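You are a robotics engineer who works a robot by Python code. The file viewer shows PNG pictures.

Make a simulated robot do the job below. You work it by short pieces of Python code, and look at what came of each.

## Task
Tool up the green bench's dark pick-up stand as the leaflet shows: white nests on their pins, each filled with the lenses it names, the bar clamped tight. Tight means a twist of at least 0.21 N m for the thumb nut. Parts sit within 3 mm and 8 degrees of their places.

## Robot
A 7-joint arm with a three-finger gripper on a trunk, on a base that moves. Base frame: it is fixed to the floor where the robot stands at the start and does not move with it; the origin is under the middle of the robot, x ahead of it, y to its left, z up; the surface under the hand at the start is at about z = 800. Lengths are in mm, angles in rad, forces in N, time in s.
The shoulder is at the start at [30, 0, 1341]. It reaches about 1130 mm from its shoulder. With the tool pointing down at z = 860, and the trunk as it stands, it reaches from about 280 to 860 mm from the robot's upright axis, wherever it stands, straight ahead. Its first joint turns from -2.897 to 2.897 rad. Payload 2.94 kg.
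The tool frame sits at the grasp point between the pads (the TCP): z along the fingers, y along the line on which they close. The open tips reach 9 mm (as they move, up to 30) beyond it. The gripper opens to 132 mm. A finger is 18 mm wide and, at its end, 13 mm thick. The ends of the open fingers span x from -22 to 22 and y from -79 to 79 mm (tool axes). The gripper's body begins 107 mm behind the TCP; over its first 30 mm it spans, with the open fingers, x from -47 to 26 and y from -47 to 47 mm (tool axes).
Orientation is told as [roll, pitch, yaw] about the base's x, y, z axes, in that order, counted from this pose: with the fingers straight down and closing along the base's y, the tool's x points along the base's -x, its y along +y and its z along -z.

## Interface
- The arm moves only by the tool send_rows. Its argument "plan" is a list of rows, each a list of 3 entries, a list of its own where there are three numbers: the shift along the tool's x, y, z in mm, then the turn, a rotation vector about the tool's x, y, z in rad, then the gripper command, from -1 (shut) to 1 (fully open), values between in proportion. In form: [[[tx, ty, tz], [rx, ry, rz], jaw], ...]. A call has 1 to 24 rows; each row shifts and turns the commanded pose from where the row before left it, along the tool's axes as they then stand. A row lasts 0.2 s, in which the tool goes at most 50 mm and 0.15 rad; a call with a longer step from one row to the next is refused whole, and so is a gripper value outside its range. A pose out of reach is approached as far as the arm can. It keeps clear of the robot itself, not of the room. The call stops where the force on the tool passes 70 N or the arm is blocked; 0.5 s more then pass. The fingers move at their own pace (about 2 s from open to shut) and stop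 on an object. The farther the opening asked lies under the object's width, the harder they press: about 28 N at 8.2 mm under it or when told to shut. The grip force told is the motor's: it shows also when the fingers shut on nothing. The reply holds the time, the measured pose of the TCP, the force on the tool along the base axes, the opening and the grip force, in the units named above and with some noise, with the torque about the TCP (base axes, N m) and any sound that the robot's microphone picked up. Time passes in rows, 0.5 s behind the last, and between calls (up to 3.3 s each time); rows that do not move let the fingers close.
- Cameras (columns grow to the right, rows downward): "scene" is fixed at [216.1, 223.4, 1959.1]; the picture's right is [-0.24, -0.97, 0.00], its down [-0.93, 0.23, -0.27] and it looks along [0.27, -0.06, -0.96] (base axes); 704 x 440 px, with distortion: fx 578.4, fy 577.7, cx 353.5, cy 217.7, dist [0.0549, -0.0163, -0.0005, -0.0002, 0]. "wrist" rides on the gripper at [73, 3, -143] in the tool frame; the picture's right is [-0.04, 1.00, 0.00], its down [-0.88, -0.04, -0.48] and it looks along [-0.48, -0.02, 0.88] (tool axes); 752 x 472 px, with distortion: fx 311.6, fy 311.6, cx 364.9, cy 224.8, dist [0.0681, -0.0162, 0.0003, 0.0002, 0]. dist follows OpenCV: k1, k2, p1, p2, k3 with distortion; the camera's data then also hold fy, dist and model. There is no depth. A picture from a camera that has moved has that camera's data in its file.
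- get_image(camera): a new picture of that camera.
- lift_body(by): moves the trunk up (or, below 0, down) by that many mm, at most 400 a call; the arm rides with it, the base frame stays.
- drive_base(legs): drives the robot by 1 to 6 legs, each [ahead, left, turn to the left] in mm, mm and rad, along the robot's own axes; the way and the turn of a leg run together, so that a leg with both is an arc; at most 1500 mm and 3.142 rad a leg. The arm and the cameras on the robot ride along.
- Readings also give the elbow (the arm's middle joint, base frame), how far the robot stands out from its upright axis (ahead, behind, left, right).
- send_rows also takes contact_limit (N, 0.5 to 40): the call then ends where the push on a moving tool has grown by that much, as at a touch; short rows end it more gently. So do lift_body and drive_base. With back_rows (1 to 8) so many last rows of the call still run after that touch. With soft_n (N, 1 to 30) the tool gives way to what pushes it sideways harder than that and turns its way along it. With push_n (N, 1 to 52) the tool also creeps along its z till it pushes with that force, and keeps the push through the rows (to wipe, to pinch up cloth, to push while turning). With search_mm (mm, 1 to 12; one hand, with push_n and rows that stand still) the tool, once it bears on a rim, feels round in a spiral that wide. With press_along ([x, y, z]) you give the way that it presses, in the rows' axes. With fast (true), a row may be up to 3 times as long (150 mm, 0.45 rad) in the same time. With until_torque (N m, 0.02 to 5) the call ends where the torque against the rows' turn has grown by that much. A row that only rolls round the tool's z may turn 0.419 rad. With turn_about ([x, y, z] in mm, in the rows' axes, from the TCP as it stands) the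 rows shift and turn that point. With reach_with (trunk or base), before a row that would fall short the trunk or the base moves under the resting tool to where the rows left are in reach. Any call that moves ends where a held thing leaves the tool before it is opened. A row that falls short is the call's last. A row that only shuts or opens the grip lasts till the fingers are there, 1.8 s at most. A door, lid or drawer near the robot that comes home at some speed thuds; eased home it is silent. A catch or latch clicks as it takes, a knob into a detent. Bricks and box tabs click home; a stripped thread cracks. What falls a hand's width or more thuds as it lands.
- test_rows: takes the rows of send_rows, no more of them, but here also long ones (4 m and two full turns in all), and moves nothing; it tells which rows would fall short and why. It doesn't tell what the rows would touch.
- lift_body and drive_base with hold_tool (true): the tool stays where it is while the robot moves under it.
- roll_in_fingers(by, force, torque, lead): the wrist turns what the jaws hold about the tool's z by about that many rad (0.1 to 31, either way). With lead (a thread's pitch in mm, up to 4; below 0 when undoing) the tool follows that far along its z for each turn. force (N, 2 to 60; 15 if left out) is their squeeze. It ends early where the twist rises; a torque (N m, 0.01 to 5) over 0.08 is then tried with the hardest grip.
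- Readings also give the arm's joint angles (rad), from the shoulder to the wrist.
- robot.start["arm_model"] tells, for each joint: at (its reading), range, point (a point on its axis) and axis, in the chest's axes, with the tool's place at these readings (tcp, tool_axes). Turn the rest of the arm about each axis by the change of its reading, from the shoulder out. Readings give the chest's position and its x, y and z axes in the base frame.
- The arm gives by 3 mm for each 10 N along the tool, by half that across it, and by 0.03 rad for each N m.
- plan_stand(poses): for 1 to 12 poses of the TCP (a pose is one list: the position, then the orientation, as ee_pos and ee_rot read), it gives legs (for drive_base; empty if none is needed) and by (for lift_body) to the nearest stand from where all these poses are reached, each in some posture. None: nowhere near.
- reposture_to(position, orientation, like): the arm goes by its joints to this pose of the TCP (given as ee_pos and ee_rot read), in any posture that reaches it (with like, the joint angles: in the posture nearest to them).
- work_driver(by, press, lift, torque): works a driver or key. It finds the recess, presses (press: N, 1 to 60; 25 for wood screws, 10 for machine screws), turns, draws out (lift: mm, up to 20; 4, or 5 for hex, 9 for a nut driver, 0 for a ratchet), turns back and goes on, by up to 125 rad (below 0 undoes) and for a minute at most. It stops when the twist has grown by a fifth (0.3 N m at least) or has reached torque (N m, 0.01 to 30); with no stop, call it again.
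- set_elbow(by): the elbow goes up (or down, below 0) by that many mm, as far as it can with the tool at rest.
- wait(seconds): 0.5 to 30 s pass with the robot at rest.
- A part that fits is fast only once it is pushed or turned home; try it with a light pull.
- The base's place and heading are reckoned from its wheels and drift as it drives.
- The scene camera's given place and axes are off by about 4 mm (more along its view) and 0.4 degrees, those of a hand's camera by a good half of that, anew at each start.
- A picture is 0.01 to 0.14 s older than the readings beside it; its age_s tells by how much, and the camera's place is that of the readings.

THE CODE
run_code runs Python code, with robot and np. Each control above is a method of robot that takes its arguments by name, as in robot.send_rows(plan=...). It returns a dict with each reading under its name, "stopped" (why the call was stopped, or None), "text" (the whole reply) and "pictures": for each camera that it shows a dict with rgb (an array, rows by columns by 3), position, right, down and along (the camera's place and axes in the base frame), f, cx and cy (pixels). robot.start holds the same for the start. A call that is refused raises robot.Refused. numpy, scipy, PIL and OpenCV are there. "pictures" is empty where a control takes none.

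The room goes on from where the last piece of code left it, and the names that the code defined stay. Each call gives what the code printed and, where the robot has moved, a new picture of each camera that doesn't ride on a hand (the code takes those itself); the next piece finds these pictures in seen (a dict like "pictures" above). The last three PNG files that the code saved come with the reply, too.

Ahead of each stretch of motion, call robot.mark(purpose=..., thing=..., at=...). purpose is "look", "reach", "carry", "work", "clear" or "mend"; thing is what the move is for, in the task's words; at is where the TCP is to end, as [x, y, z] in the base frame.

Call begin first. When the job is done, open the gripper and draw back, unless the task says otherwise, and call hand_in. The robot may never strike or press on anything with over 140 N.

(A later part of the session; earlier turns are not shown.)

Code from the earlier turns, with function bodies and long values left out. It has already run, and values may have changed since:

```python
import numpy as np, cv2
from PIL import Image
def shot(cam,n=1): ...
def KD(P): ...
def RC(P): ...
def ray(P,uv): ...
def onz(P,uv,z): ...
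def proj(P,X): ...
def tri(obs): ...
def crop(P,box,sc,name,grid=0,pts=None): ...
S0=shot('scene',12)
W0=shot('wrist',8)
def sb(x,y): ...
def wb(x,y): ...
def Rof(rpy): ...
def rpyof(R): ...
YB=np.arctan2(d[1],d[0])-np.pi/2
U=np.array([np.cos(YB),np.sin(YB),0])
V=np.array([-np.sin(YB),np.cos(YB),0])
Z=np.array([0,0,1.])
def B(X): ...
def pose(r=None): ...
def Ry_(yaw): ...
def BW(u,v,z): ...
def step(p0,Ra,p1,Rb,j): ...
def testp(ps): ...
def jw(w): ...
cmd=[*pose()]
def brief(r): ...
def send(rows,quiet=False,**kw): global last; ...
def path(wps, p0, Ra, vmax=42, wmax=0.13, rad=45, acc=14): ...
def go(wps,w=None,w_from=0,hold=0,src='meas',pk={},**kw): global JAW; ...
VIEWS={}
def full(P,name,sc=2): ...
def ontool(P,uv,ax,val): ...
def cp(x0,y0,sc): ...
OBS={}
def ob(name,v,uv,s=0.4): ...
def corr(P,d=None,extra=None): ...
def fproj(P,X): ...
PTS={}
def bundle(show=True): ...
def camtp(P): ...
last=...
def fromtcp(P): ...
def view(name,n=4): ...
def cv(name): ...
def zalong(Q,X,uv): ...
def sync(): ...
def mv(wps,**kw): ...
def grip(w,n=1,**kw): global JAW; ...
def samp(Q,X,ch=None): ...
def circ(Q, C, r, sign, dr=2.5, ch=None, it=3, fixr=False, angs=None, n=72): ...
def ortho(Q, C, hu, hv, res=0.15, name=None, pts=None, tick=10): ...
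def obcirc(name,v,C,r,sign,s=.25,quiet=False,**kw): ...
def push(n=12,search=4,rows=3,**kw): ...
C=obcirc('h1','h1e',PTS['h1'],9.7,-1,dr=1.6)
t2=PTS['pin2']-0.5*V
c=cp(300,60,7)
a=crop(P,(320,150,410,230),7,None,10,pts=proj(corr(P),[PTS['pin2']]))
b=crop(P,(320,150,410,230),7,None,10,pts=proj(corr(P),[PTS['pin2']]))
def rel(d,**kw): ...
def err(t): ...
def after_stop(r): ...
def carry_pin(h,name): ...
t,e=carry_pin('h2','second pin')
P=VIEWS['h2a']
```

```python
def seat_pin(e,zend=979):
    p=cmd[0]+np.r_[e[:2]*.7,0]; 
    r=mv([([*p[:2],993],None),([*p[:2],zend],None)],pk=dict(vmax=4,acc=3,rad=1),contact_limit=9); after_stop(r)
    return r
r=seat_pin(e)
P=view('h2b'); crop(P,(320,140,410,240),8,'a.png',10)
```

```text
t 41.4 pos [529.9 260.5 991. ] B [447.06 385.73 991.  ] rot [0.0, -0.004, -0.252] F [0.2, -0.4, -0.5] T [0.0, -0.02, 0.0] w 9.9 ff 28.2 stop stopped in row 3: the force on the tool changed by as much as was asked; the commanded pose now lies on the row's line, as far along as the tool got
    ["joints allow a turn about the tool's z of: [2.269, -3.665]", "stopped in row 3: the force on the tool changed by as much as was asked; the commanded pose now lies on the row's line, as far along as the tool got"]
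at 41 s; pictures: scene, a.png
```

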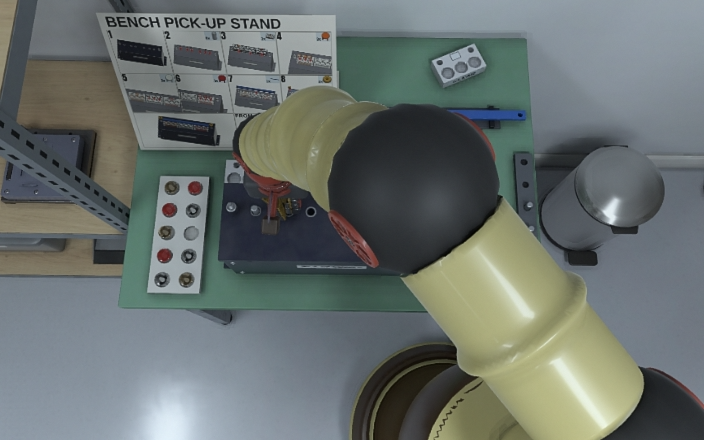

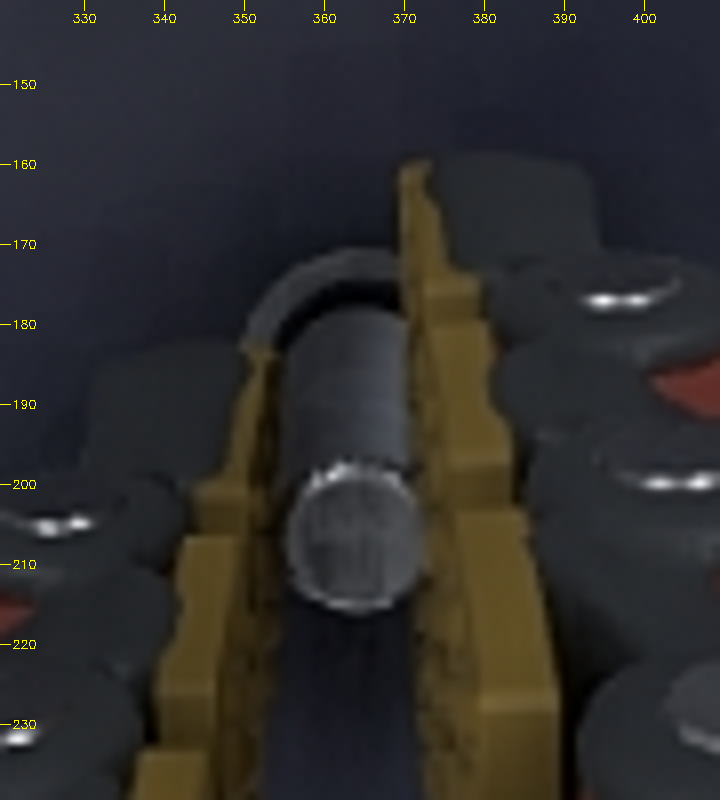

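```python
r=rel(-1.2*U+0.4*V+0.5*Z,hold=1)
r=push(10,3)
P=view('h2c'); crop(P,(320,140,410,240),8,'a.png',10)
```

```text
t 42.0 pos [529.3 261.3 990.5] B [446.28 386.36 990.5 ] rot [0.0, -0.004, -0.252] F [0.0, 0.0, -0.1] T [0.01, 0.02, -0.02] w 9.9 ff 28.0 stop None
    ["joints allow a turn about the tool's z of: [2.269, -3.665]"]
t 47.7 pos [526.7 262.4 981.2] B [443.49 386.77 981.2 ] rot [-0.007, -0.022, -0.246] F [2.2, -4.0, 0.5] T [-0.16, -0.07, 0.0] w 9.9 ff 28.0 stop stopped in row 3: it sank and bears again, or is held from two sides; the commanded pose is now the measured one
    ['mean force: [-1.36, 0.05, 6.47]', "joints allow a turn about the tool's z of: [2.094, -3.665]", 'the tool went since the first touch: [-1.3, 1.4, 0.1]', 'stopped in row 3: it sank and bears again, or is held from two sides; the commanded pose is now the measured one']
at 48 s; pictures: scene, a.png
```

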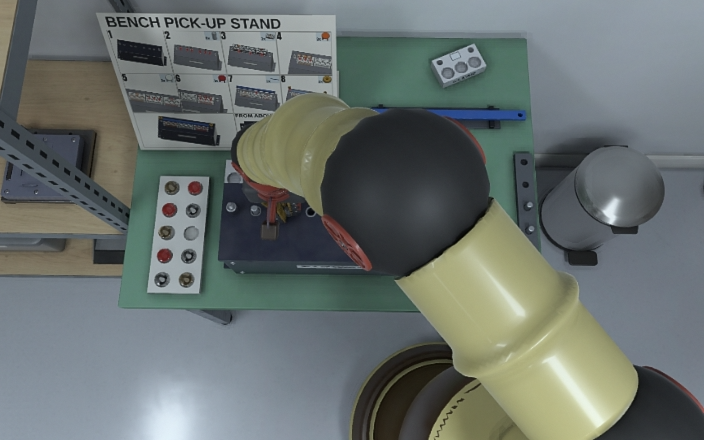

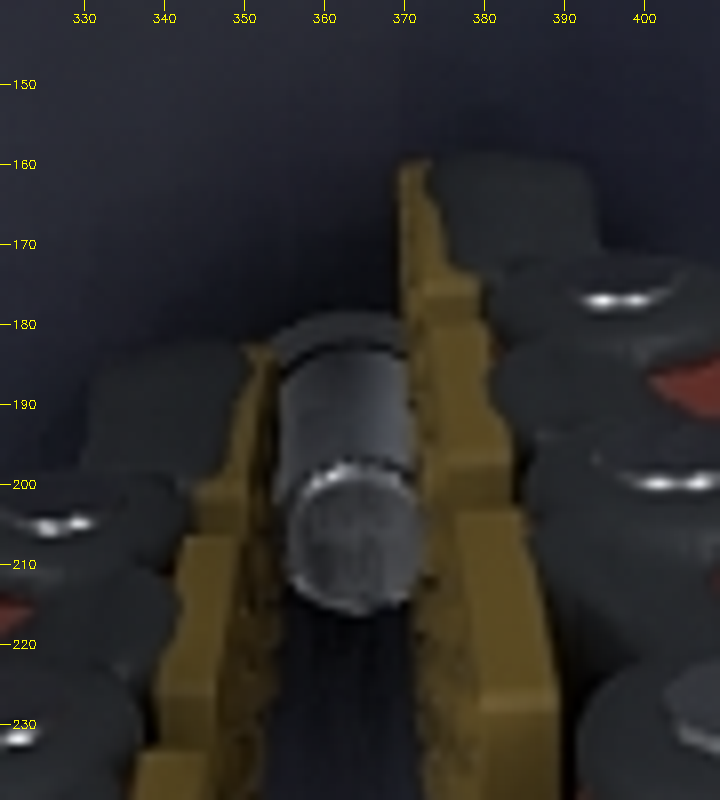

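```python
PTS['pin6']=BW(353.3,-87.6,831.1)
def fetch_pin(k,name,prev):
    sync(); p=cmd[0].copy(); b=B(p)
    robot.mark(purpose='clear',thing=prev,at=[*p[:2],1030])
    grip(28,quiet=True)
    t=PTS[k]-0.6*V-0.8*U; bt=B(t)
    robot.mark(purpose='reach',thing=name,at=[*t[:2],846.5])
    mid=BW(max(bt[0]-20,490) if bt[0]>470 else min(bt[0]+20,400),50,1045)
    r=mv([(p+[0,0,32],None),(BW(b[0],b[1]-25,1042),Ry_(YB)),(mid,None),([*t[:2],940],None),([*t[:2],866],None)],w=30,hold=1,pk=dict(rad=70,acc=11))
    P=view(k+'a'); Q=corr(P); C,rr,n=circ(Q,PTS[k],6,-1,dr=2.5); print('pin seen',B(C),rr,n,'model',B(PTS[k]))
    a=crop(P,(320,150,410,230),6,None,10,pts=proj(Q,[C]))
    if n>30 and np.linalg.norm(C-PTS[k])<3: t=(C+PTS[k])/2-0.6*V-0.8*U
    e=err([*t[:2],866])
    r=mv([([*(t+e*.4)[:2],846.5+e[2]*.5],None)],hold=1,pk=dict(acc=7))
    r=grip(2,1)
    P=view(k+'b'); b=crop(P,(320,150,410,230),6,None,10); Image.fromarray(np.hstack([a,b])).save('a.png')
    return r
r=fetch_pin('pin3','third pin','second pin')
if 9<r['width']<11.5:
    t,e=carry_pin('h3','third pin')
    P=VIEWS['h3a']; crop(P,(240,140,500,240),5,'b.png',10,pts=proj(corr(P),[PTS['h3']]))
    for h in('h4','h5','h6'): obcirc(h,'h3a',PTS[h],9.7,-1,dr=1.6)
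```

```text
t 53.7 pos [ 465.3 -208.6  865.6] B [502.87 -84.49 865.6 ] rot [0.006, 0.004, -0.252] F [-0.6, -0.1, -0.5] T [0.03, -0.01, -0.04] w 30.0 ff 0.0 stop None
    ["joints allow a turn about the tool's z of: [3.142, -2.793]"]
pin seen [504.79 -85.78 831.16] 5.478863620633356 60 model [503.33 -87.3  831.16]
t 54.8 pos [ 463.3 -210.8  845.5] B [501.49 -87.13 845.5 ] rot [0.006, 0.004, -0.252] F [0.1, -0.4, 0.2] T [0.0, 0.04, -0.02] w 30.0 ff 0.0 stop None
    ["joints allow a turn about the tool's z of: [3.142, -2.793]"]
t 55.7 pos [ 463.5 -211.3  845.6] B [501.81 -87.56 845.6 ] rot [0.006, 0.004, -0.252] F [-0.6, -2.5, 0.4] T [-0.05, 0.02, -0.01] w 11.0 ff 26.5 stop None
    ['mean force: [-0.04, -0.9, -0.05]', "joints allow a turn about the tool's z of: [3.142, -2.793]"]
t 60.7 pos [519.2 222.5 995.8] B [446.29 346.26 995.8 ] rot [0.006, 0.004, -0.252] F [0.1, 0.1, -0.8] T [0.01, 0.03, 0.01] w 10.9 ff 27.6 stop None
    ['mean force: [0.09, 0.16, -0.64]', "joints allow a turn about the tool's z of: [2.269, -3.665]"]
err [-0.84  0.44  0.2 ]
h4 h3a [445.86 270.7  950.26] 9.74 72
h5 h3a [446.   220.81 950.2 ] 9.75 72
h6 h3a [446.11 181.07 950.23] 9.71 72
at 61 s; pictures: scene, a.png, b.png
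```

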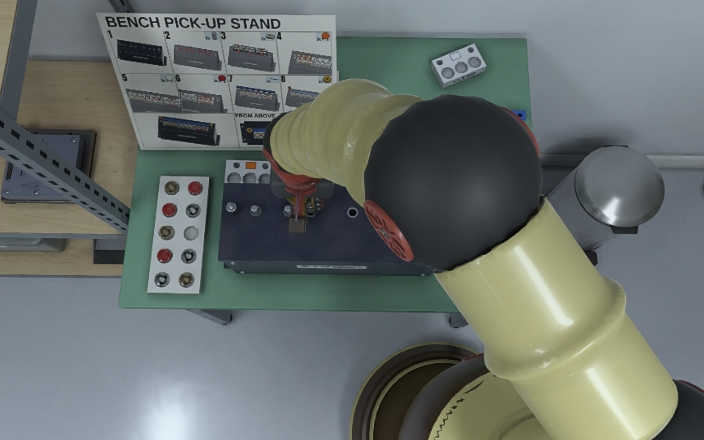

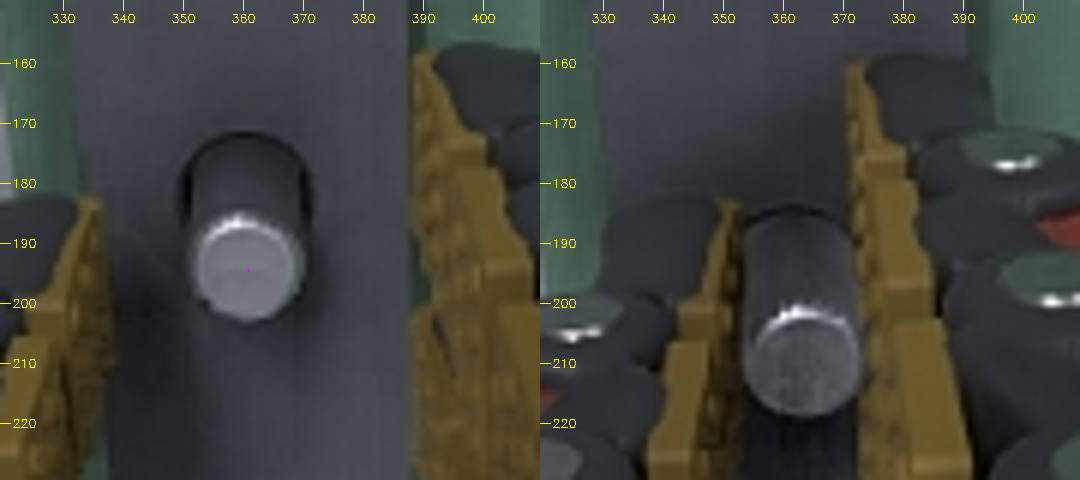

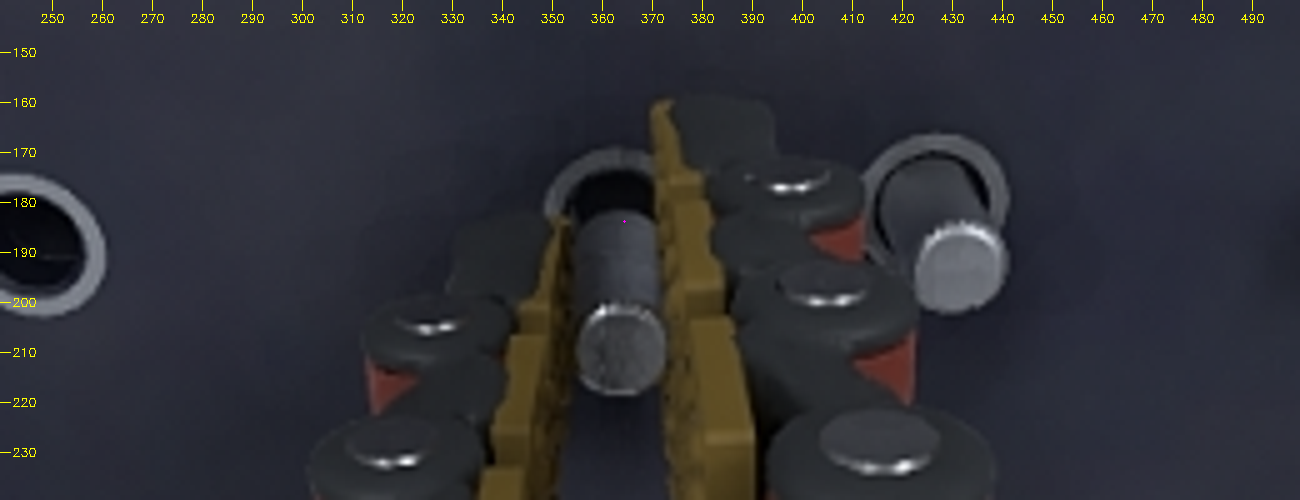

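```python
r=rel(-2.5*U-2.5*Z,hold=1)
r=push(10,0,rows=6,soft_n=2)
P=view('h3b'); crop(P,(320,140,410,240),8,'a.png',10)
```

```text
t 61.2 pos [517.7 224.8 992.4] B [444.26 348.11 992.4 ] rot [0.004, 0.004, -0.252] F [0.7, -0.6, -1.5] T [-0.02, -0.03, -0.02] w 10.9 ff 28.2 stop None
    ["joints allow a turn about the tool's z of: [2.269, -3.665]"]
t 62.6 pos [517.  223.8 980.4] B [443.84 346.97 980.4 ] rot [0.006, 0.002, -0.252] F [-0.1, -1.3, 10.8] T [-0.09, 0.04, 0.0] w 10.9 ff 28.1 stop None
    ['mean force: [-0.11, -0.29, 3.15]', "joints allow a turn about the tool's z of: [2.269, -3.665]"]
at 63 s; pictures: scene, a.png
```

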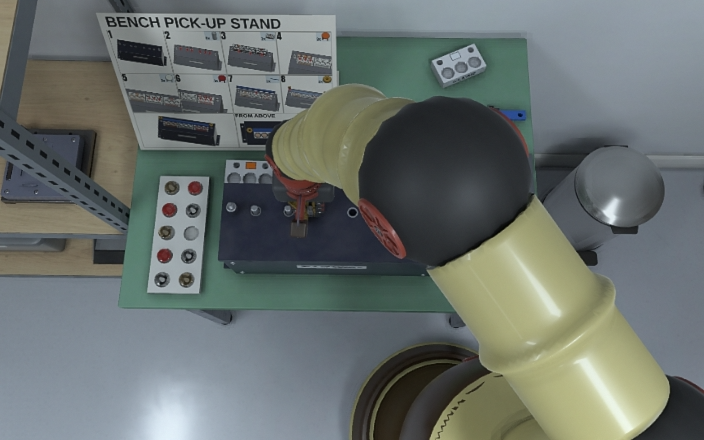

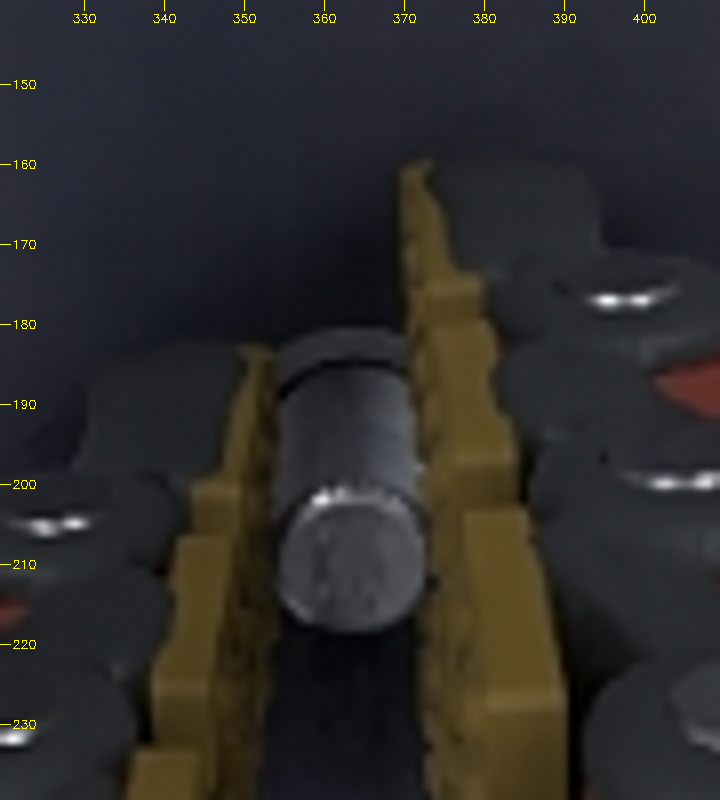

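```python
def fetch_pin(k,name,prev):
    sync(); cmd[0][2]-=0.3*max(0,last['force'][2]); p=cmd[0].copy(); b=B(p)
    robot.mark(purpose='clear',thing=prev,at=[*p[:2],1030])
    grip(28,quiet=True)
    t=PTS[k]-0.6*V-0.3*U; bt=B(t)
    robot.mark(purpose='reach',thing=name,at=[*t[:2],846.5])
    mid=BW(max(bt[0]-20,470) if bt[0]>470 else bt[0],50,1045)
    r=mv([(p+[0,0,35],None),(BW(b[0],b[1]-15,1045),Ry_(YB)),(mid,None),([*t[:2],940],None),([*t[:2],866],None)],w=30,hold=1,pk=dict(rad=70,acc=11))
    P=view(k+'a'); Q=corr(P); C,rr,n=circ(Q,PTS[k],6,-1,dr=2.5); print('pin seen',B(C),rr,n,'model',B(PTS[k]))
    a=crop(P,(320,150,410,230),6,None,10,pts=proj(Q,[C]))
    if n>30 and np.linalg.norm(C-PTS[k])<3.5: t=C-0.6*V-1.3*U
    e=err([*t[:2],866]); d=t-cmd[0]; d[:2]=(d[:2]+e[:2])/2
    r=mv([([*(cmd[0]+d)[:2],846.5+e[2]*.7],None)],hold=1,pk=dict(acc=7))
    r=grip(2,1)
    P=view(k+'b'); b=crop(P,(320,150,410,230),6,None,10); Image.fromarray(np.hstack([a,b])).save('a.png')
    return r
r=fetch_pin('pin4','fourth pin','third pin')
if 9<r['width']<11.5:
    t,e=carry_pin('h4','fourth pin')
    P=VIEWS['h4a']; crop(P,(240,140,500,240),5,'b.png',10,pts=proj(corr(P),[PTS['h4']]))
    for h in('h5','h6'): obcirc(h,'h4a',PTS[h],9.7,-1,dr=1.6)
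```

```text
t 68.6 pos [ 412.8 -197.6  867.7] B [449.29 -87.09 867.7 ] rot [0.0, 0.004, -0.26] F [0.3, 0.5, 0.0] T [0.01, -0.01, 0.0] w 29.7 ff 0.1 stop None
    ["joints allow a turn about the tool's z of: [3.142, -2.793]"]
pin seen [452.39 -87.57 831.14] 5.571850010938087 65 model [452.84 -87.36 831.14]
t 69.7 pos [ 412.8 -199.9  843.4] B [449.87 -89.32 843.4 ] rot [0.0, 0.004, -0.261] F [-0.1, 0.0, -0.5] T [0.03, -0.03, 0.01] w 29.7 ff 0.1 stop None
    ["joints allow a turn about the tool's z of: [3.142, -5.585]"]
t 70.9 pos [ 413.  -200.1  843.7] B [450.12 -89.46 843.7 ] rot [0.0, 0.006, -0.26] F [0.9, 0.8, 0.3] T [0.03, 0.0, 0.03] w 11.5 ff 27.8 stop None
    ['mean force: [0.23, 0.26, 0.15]', "joints allow a turn about the tool's z of: [3.142, -5.585]"]
at 71 s; pictures: scene, a.png
```

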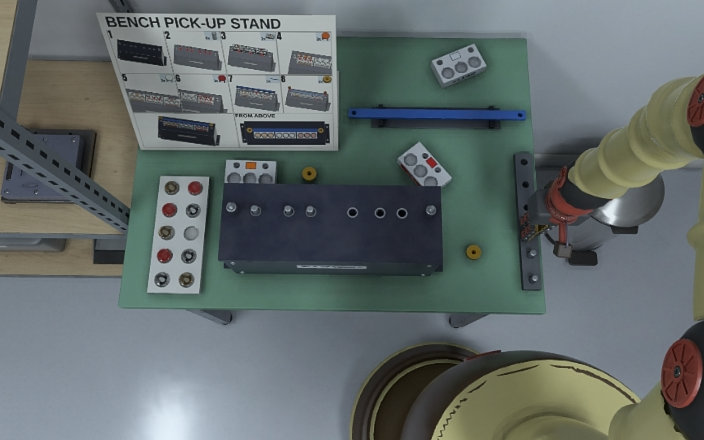

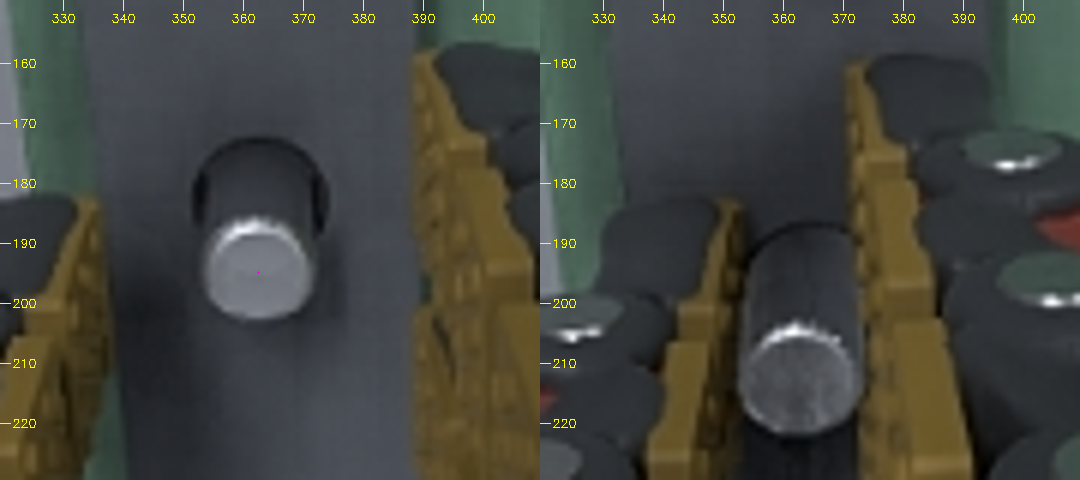

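```python
def carry_pin(h,name,off=0.):
    zg=pose()[0][2]; zs=zg+134.8
    t=PTS[h]-0.7*V-off*U; robot.mark(purpose='carry',thing=name,at=[*t[:2],zs])
    p=cmd[0].copy(); b=B(p); bt=B(t)
    wps=[(p+[0,0,30],None),(p+[0,0,130],None),(BW(b[0]+(bt[0]-b[0])*.3,50,1050),None)]
    wps+=[([*t[:2],1046],None),([*t[:2],zs+15],None)]
    r=mv(wps,hold=2,pk=dict(rad=60,acc=10))
    P=view(h+'a'); e=err([*t[:2],zs+15]); print('err',B(e),'seat z',zs)
    crop(P,(240,140,500,240),5,'b.png',10,pts=proj(corr(P),[PTS[h]]))
    return t,e
t,e=carry_pin('h4','fourth pin',2.2)
for h in('h5','h6'): obcirc(h,'h4a',PTS[h],9.7,-1,dr=1.6)
print(ontool(corr(VIEWS['h4a']),(363,178.7),2,41.5))
```

```text
t 75.6 pos [495.1 149.9 994.2] B [441.28 269.93 994.2 ] rot [-0.001, 0.004, -0.261] F [0.7, -0.7, -0.2] T [0.03, 0.03, 0.01] w 11.5 ff 27.9 stop None
    ['mean force: [-0.12, -0.28, -0.47]', "joints allow a turn about the tool's z of: [2.443, -3.491]"]
err [ 2.16  0.85 -0.7 ] seat z 978.5
h5 h4a [446.12 219.91 950.2 ] 9.83 72
h6 h4a [446.28 179.67 950.23] 9.85 72
[ 5.51  0.19 41.5 ]
at 76 s; pictures: scene, b.png
```

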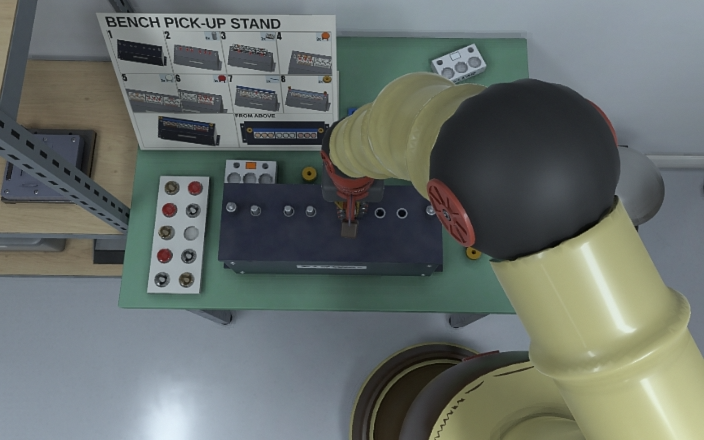

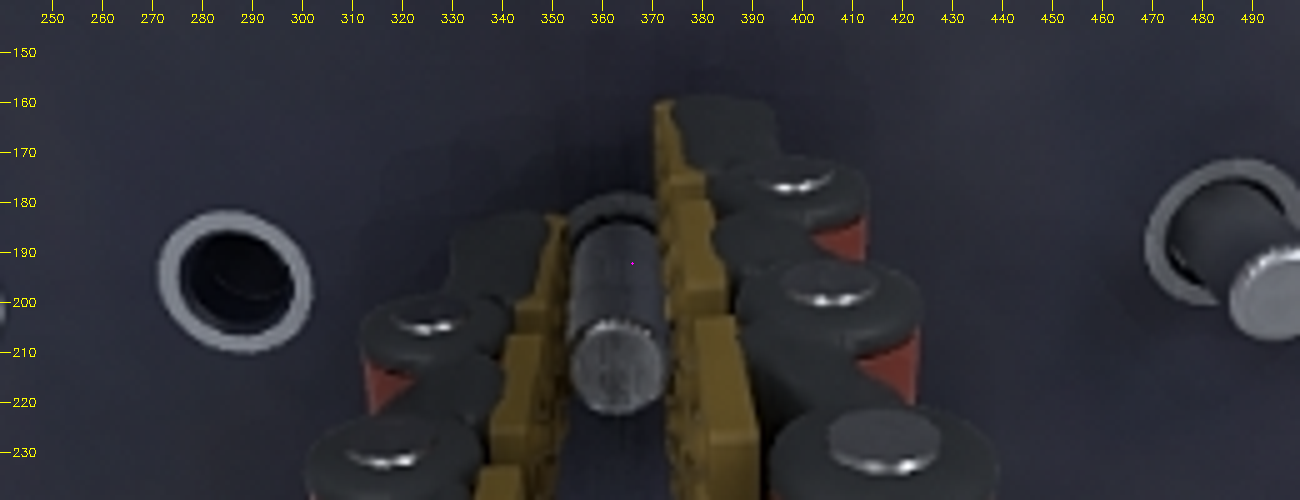

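```python
r=rel(1.8*U+0.2*V-3*Z,hold=1)
r=push(10,0,rows=6,soft_n=2)
P=view('h4b'); crop(P,(320,140,410,240),8,'a.png',10)
```

```text
t 76.3 pos [497.8 150.6 989.3] B [443.72 271.29 989.3 ] rot [-0.001, 0.006, -0.261] F [-0.4, 0.8, -0.5] T [0.0, -0.01, -0.01] w 11.5 ff 27.6 stop None
    ["joints allow a turn about the tool's z of: [2.443, -3.491]"]
t 77.6 pos [496.7 150.7 979.4] B [442.63 271.11 979.4 ] rot [0.002, 0.007, -0.26] F [-3.9, 2.5, 9.2] T [0.11, 0.11, -0.02] w 11.5 ff 27.4 stop None
    ['mean force: [-1.93, 1.47, 2.35]', "joints allow a turn about the tool's z of: [2.443, -3.491]"]
at 78 s; pictures: scene, a.png
```

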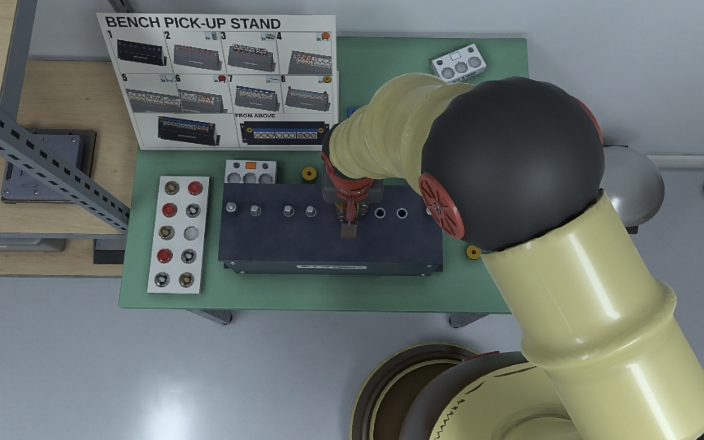

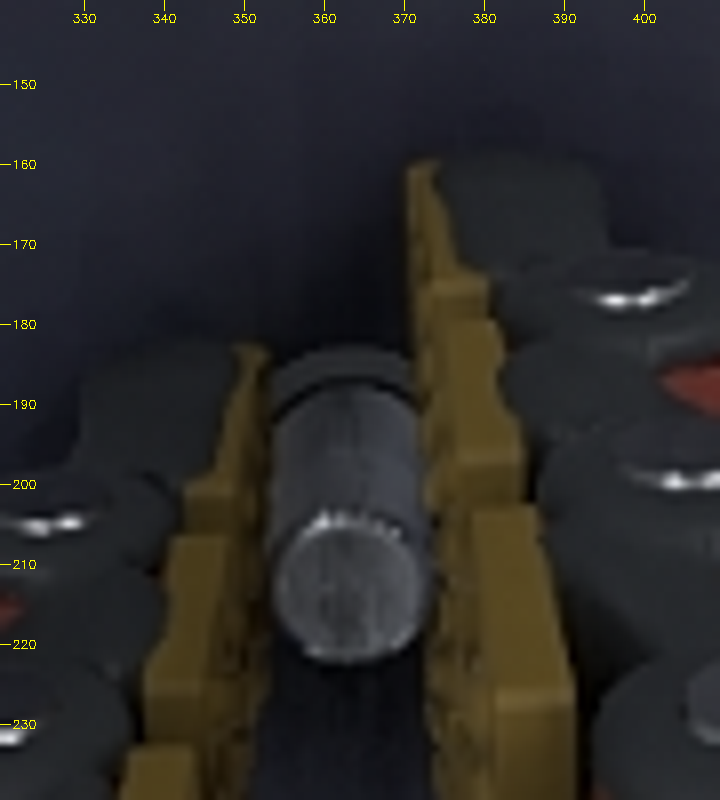

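```python
def fetch_pin(k,name,prev):
    sync(); cmd[0][2]-=0.15*max(0,last['force'][2]); p=cmd[0].copy(); b=B(p)
    robot.mark(purpose='clear',thing=prev,at=[*p[:2],1030])
    grip(28,quiet=True)
    t=PTS[k]-0.6*V-0.3*U; bt=B(t)
    robot.mark(purpose='reach',thing=name,at=[*t[:2],846.5])
    mid=BW(bt[0]+15,50,1045)
    r=mv([(p+[0,0,35],None),(BW(b[0],b[1]-10,1048),Ry_(YB)),(mid,None),([*t[:2],940],None),([*t[:2],866],None)],w=30,hold=1,pk=dict(rad=70,acc=11))
    P=view(k+'a'); Q=corr(P); C,rr,n=circ(Q,PTS[k],6,-1,dr=2.5); print('pin seen',B(C),rr,n,'model',B(PTS[k]))
    a=crop(P,(320,150,410,230),6,None,10,pts=proj(Q,[C]))
    if n>30 and np.linalg.norm(C-PTS[k])<3.5: t=C-0.4*V-0.3*U
    e=err([*t[:2],866]); d=t-cmd[0]; d[:2]=(d[:2]*.35+e[:2]*.65)
    r=mv([([*(cmd[0]+d)[:2],847+e[2]*.5],None)],hold=1,pk=dict(acc=7))
    r=grip(2,1)
    P=view(k+'b'); b=crop(P,(320,150,410,230),6,None,10); Image.fromarray(np.hstack([a,b])).save('a.png')
    return r
r=fetch_pin('pin5','fifth pin','fourth pin')
if 9<r['width']<10.3:
    t,e=carry_pin('h5','fifth pin',0.3)
    obcirc('h6','h5a',PTS['h6'],9.7,-1,dr=1.6)
```

```text
t 83.9 pos [ 369.4 -187.4  863.8] B [404.72 -88.17 863.8 ] rot [-0.002, -0.006, -0.252] F [-0.4, -0.5, -0.3] T [-0.03, 0.01, 0.0] w 30.4 ff 0.0 stop None
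    ["joints allow a turn about the tool's z of: [6.109, -5.585]"]
pin seen [403.65 -87.37 831.13] 5.487060049411214 56 model [403.28 -87.55 831.13]
t 84.8 pos [ 369.  -187.7  847.4] B [404.41 -88.56 847.4 ] rot [-0.002, -0.004, -0.252] F [-0.4, 0.0, -0.6] T [-0.02, 0.01, -0.03] w 30.4 ff 0.1 stop None
    ["joints allow a turn about the tool's z of: [6.109, -5.585]"]
t 86.0 pos [ 369. -188.  847.] B [404.49 -88.85 847.  ] rot [-0.002, -0.004, -0.252] F [-0.5, 0.6, 0.7] T [0.01, 0.02, -0.04] w 11.7 ff 28.2 stop None
    ['mean force: [-0.05, 0.07, 0.16]', "joints allow a turn about the tool's z of: [6.109, -5.585]"]
at 86 s; pictures: scene, a.png
```

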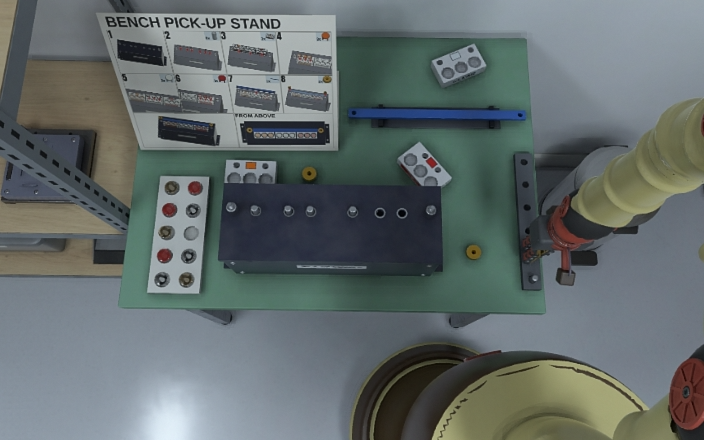

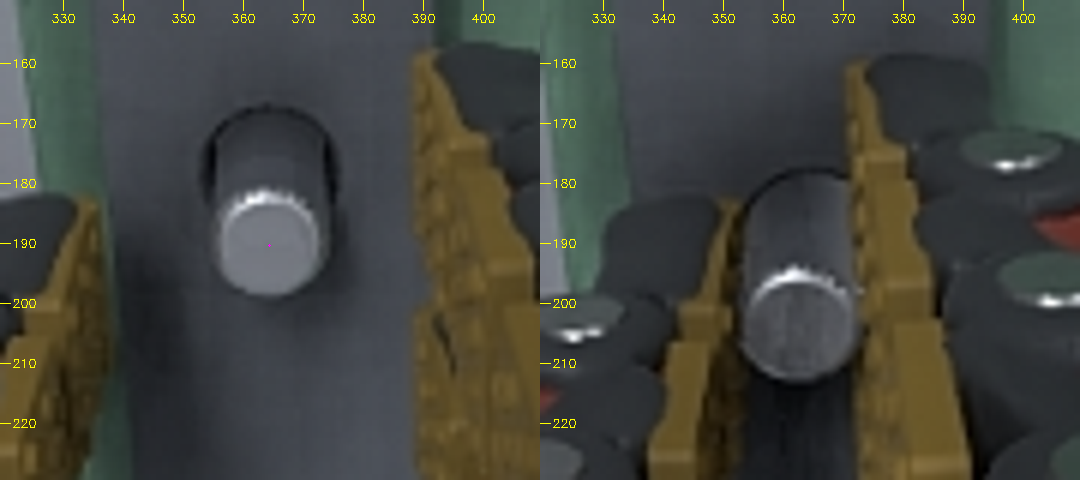

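```python
t,e=carry_pin('h5','fifth pin',-1.5)
obcirc('h6','h5a',PTS['h6'],9.7,-1,dr=1.6)
crop(VIEWS['h5a'],(320,140,410,240),8,'a.png',10)
```

```text
t 90.3 pos [487.2 100.9 992.3] B [446.   220.52 992.3 ] rot [-0.004, -0.004, -0.252] F [-0.4, 0.8, -0.1] T [0.02, 0.0, 0.02] w 11.1 ff 28.0 stop None
    ['mean force: [0.04, -0.13, -0.42]', "joints allow a turn about the tool's z of: [2.443, -3.491]"]
err [1.42 0.26 4.5 ] seat z 981.8
h6 h5a [445.27 180.35 950.23] 9.76 72
at 90 s; pictures: scene, b.png, a.png
```

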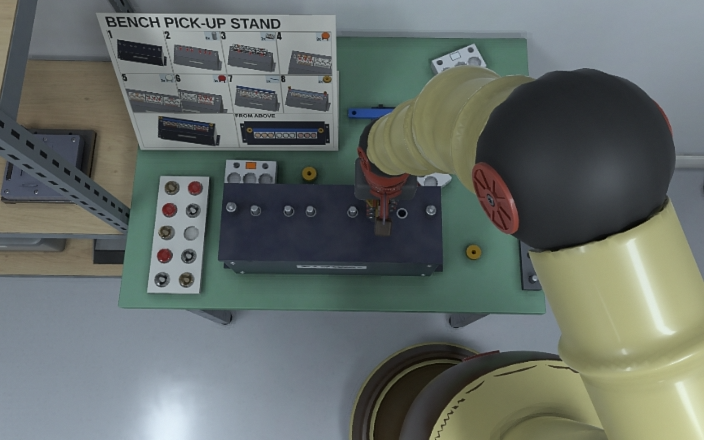

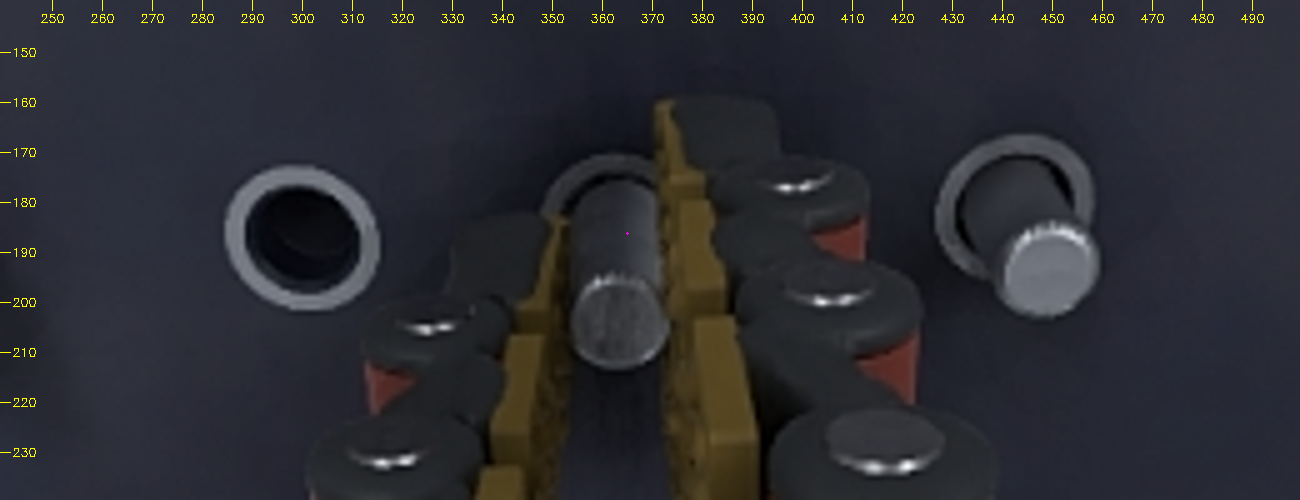

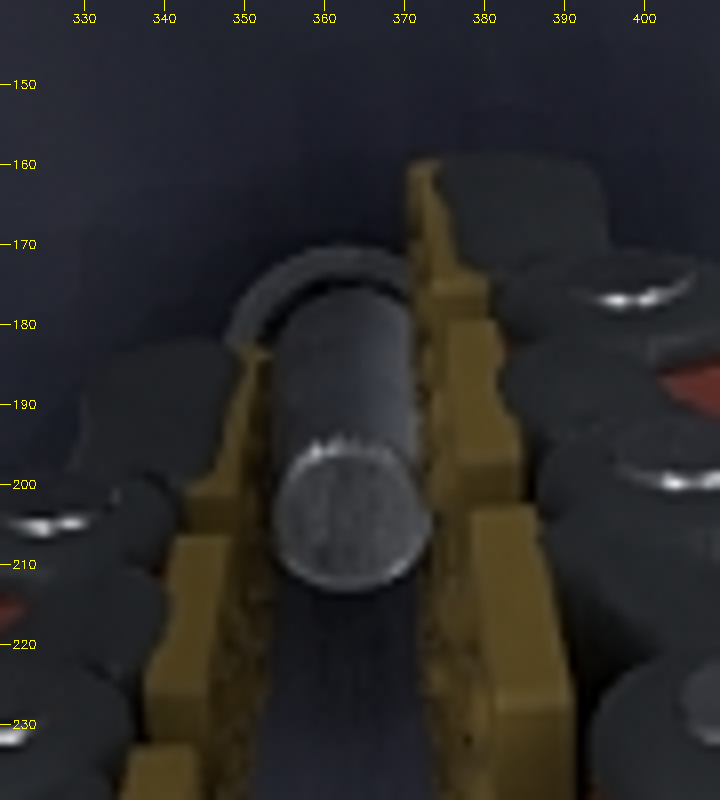

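```python
r=push(10,0,rows=6,soft_n=2)
if r['ee_pos'][2]<983.5:
    r=fetch_pin('pin6','sixth pin','fifth pin')
```

```text
t 91.7 pos [487.1 101.1 982.8] B [445.85 220.69 982.8 ] rot [-0.002, -0.004, -0.252] F [-2.1, 2.2, 13.5] T [0.06, 0.11, -0.02] w 11.1 ff 27.8 stop None
    ['mean force: [-0.15, 0.68, 3.22]', "joints allow a turn about the tool's z of: [2.443, -3.491]"]
t 97.6 pos [ 318.3 -175.6  863.8] B [352.3  -89.64 863.8 ] rot [0.0, 0.002, -0.252] F [-0.2, -0.5, 0.5] T [0.0, 0.01, 0.02] w 30.1 ff 0.1 stop None
    ["joints allow a turn about the tool's z of: [6.109, -5.585]"]
pin seen [354.08 -88.78 831.1 ] 5.518071522141069 58 model [353.3 -87.6 831.1]
t 98.6 pos [ 320.5 -174.   845.9] B [354.03 -87.53 845.9 ] rot [0.0, 0.002, -0.252] F [-0.2, 0.2, 0.2] T [0.03, -0.01, 0.0] w 30.1 ff 0.1 stop None
    ["joints allow a turn about the tool's z of: [6.109, -5.585]"]
t 99.5 pos [ 320.4 -174.4  845.4] B [354.03 -87.95 845.4 ] rot [0.0, 0.004, -0.252] F [0.2, 0.8, 0.0] T [0.03, 0.0, 0.01] w 10.9 ff 27.6 stop None
    ['mean force: [0.04, 0.02, -0.28]', "joints allow a turn about the tool's z of: [6.109, -5.585]"]
at 100 s; pictures: scene, a.png
```

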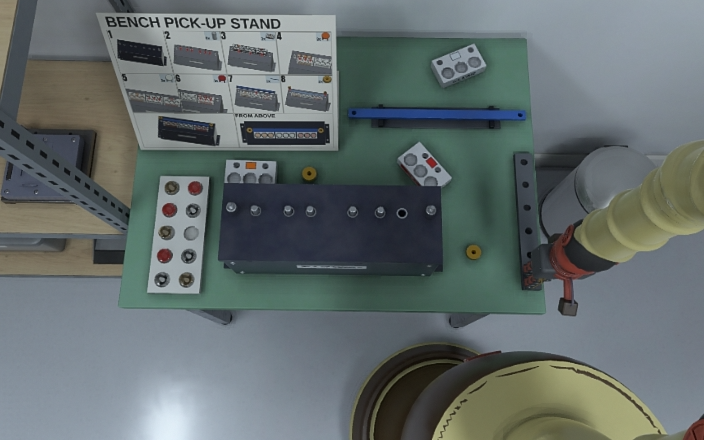

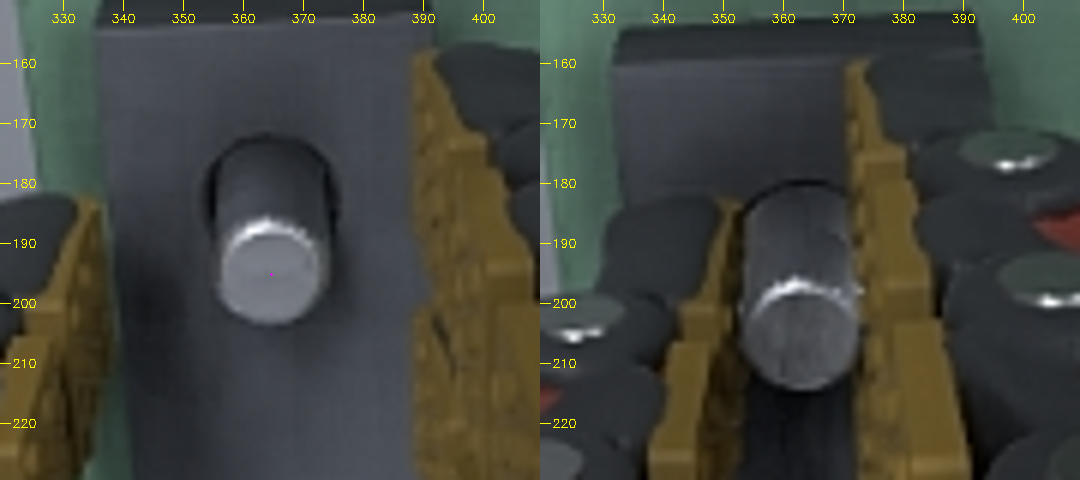

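```python
cmd[0][2]=pose()[0][2]
t,e=carry_pin('h6','sixth pin',-1.2)
crop(VIEWS['h6a'],(260,140,410,260),8,'a.png',10)
```

```text
t 103.7 pos [478.2  61.3 997.7] B [447.28 179.93 997.7 ] rot [0.0, 0.002, -0.252] F [0.4, -0.2, -0.4] T [0.0, 0.0, 0.01] w 10.9 ff 27.7 stop None
    ['mean force: [-0.12, -0.28, -0.47]', "joints allow a turn about the tool's z of: [2.618, -3.316]"]
err [-0.07  0.85 -2.5 ] seat z 980.2
at 104 s; pictures: scene, b.png, a.png
```

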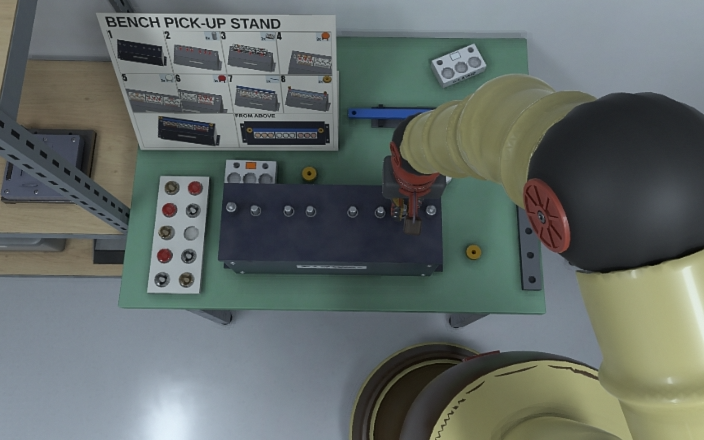

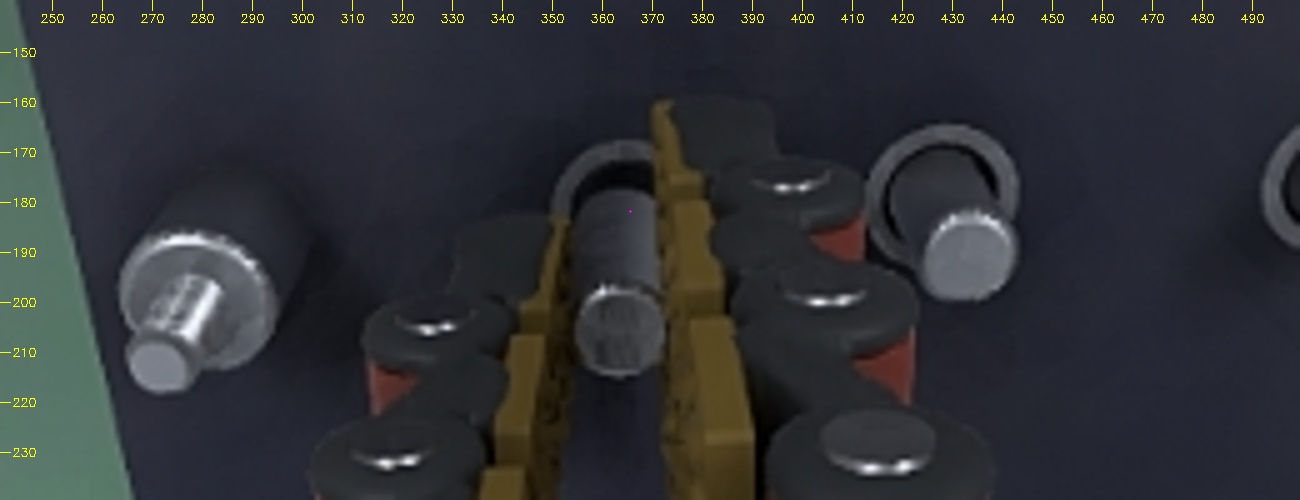

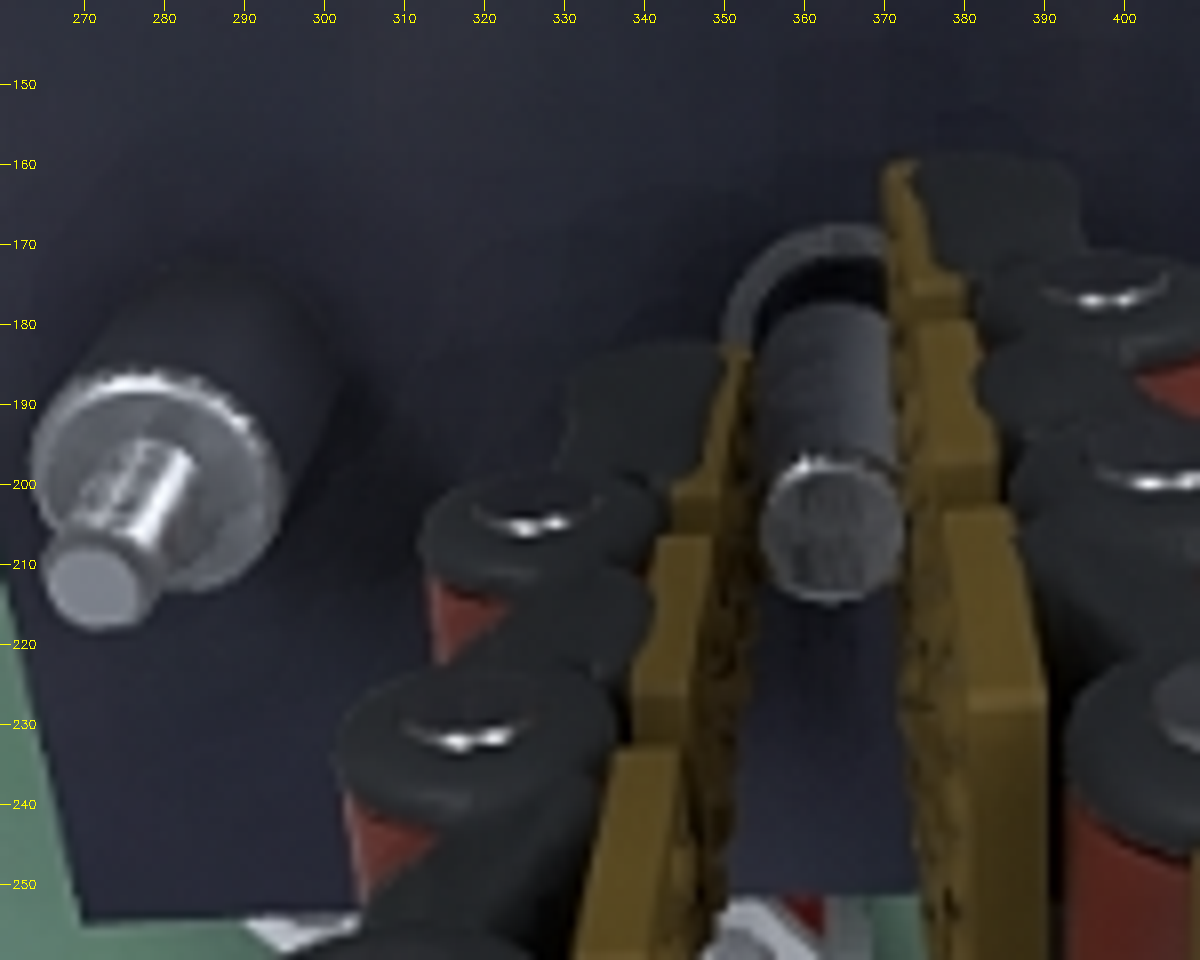

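```python
Q=corr(VIEWS['h6a']); print('pin x',ontool(Q,(363,177.3),2,40)[0]-5.5)
r=rel(-0.3*U+0.2*V-5*Z,hold=1)
r=push(10,0,rows=6,soft_n=2)
c=cp(260,140,8)
ob('studR','h6a',c(96,585),.3); ob('postR','h6a',c(158,483),.5)
c=cp(330,0,3.6); ob('studR','w0',c(1012,345),.4); ob('postR','w0',c(971,339),.6)
for k in('studR','postR'): print(k,B(tri([(cv(v),OBS[k][v][0]) for v in OBS[k]])[0]))
a=crop(S0,(215,150,330,225),8,None,10); b=crop(S0,(385,135,500,265),8,None,10); Image.fromarray(np.vstack([a,b])).save('a.png')
crop(W0,(590,160,752,235),8,'b.png',10)
```

```text
pin x 1.4627405209915878
t 104.6 pos [477.8  61.9 991.4] B [446.74 180.41 991.4 ] rot [0.0, 0.002, -0.252] F [-0.6, -0.1, -0.6] T [0.01, 0.02, -0.02] w 10.9 ff 27.6 stop None
    ["joints allow a turn about the tool's z of: [2.618, -3.316]"]
t 105.9 pos [475.9  62.8 981.4] B [444.67 180.81 981.4 ] rot [-0.001, 0.006, -0.256] F [-3.6, 0.0, 10.7] T [0.02, 0.12, 0.01] w 10.4 ff 27.8 stop None
    ['mean force: [-0.57, 0.18, 4.68]', "joints allow a turn about the tool's z of: [2.618, -3.316]"]
studR [446.2  131.01 990.62]
postR [446.26 131.17 973.91]
at 106 s; pictures: scene, a.png, b.png
```

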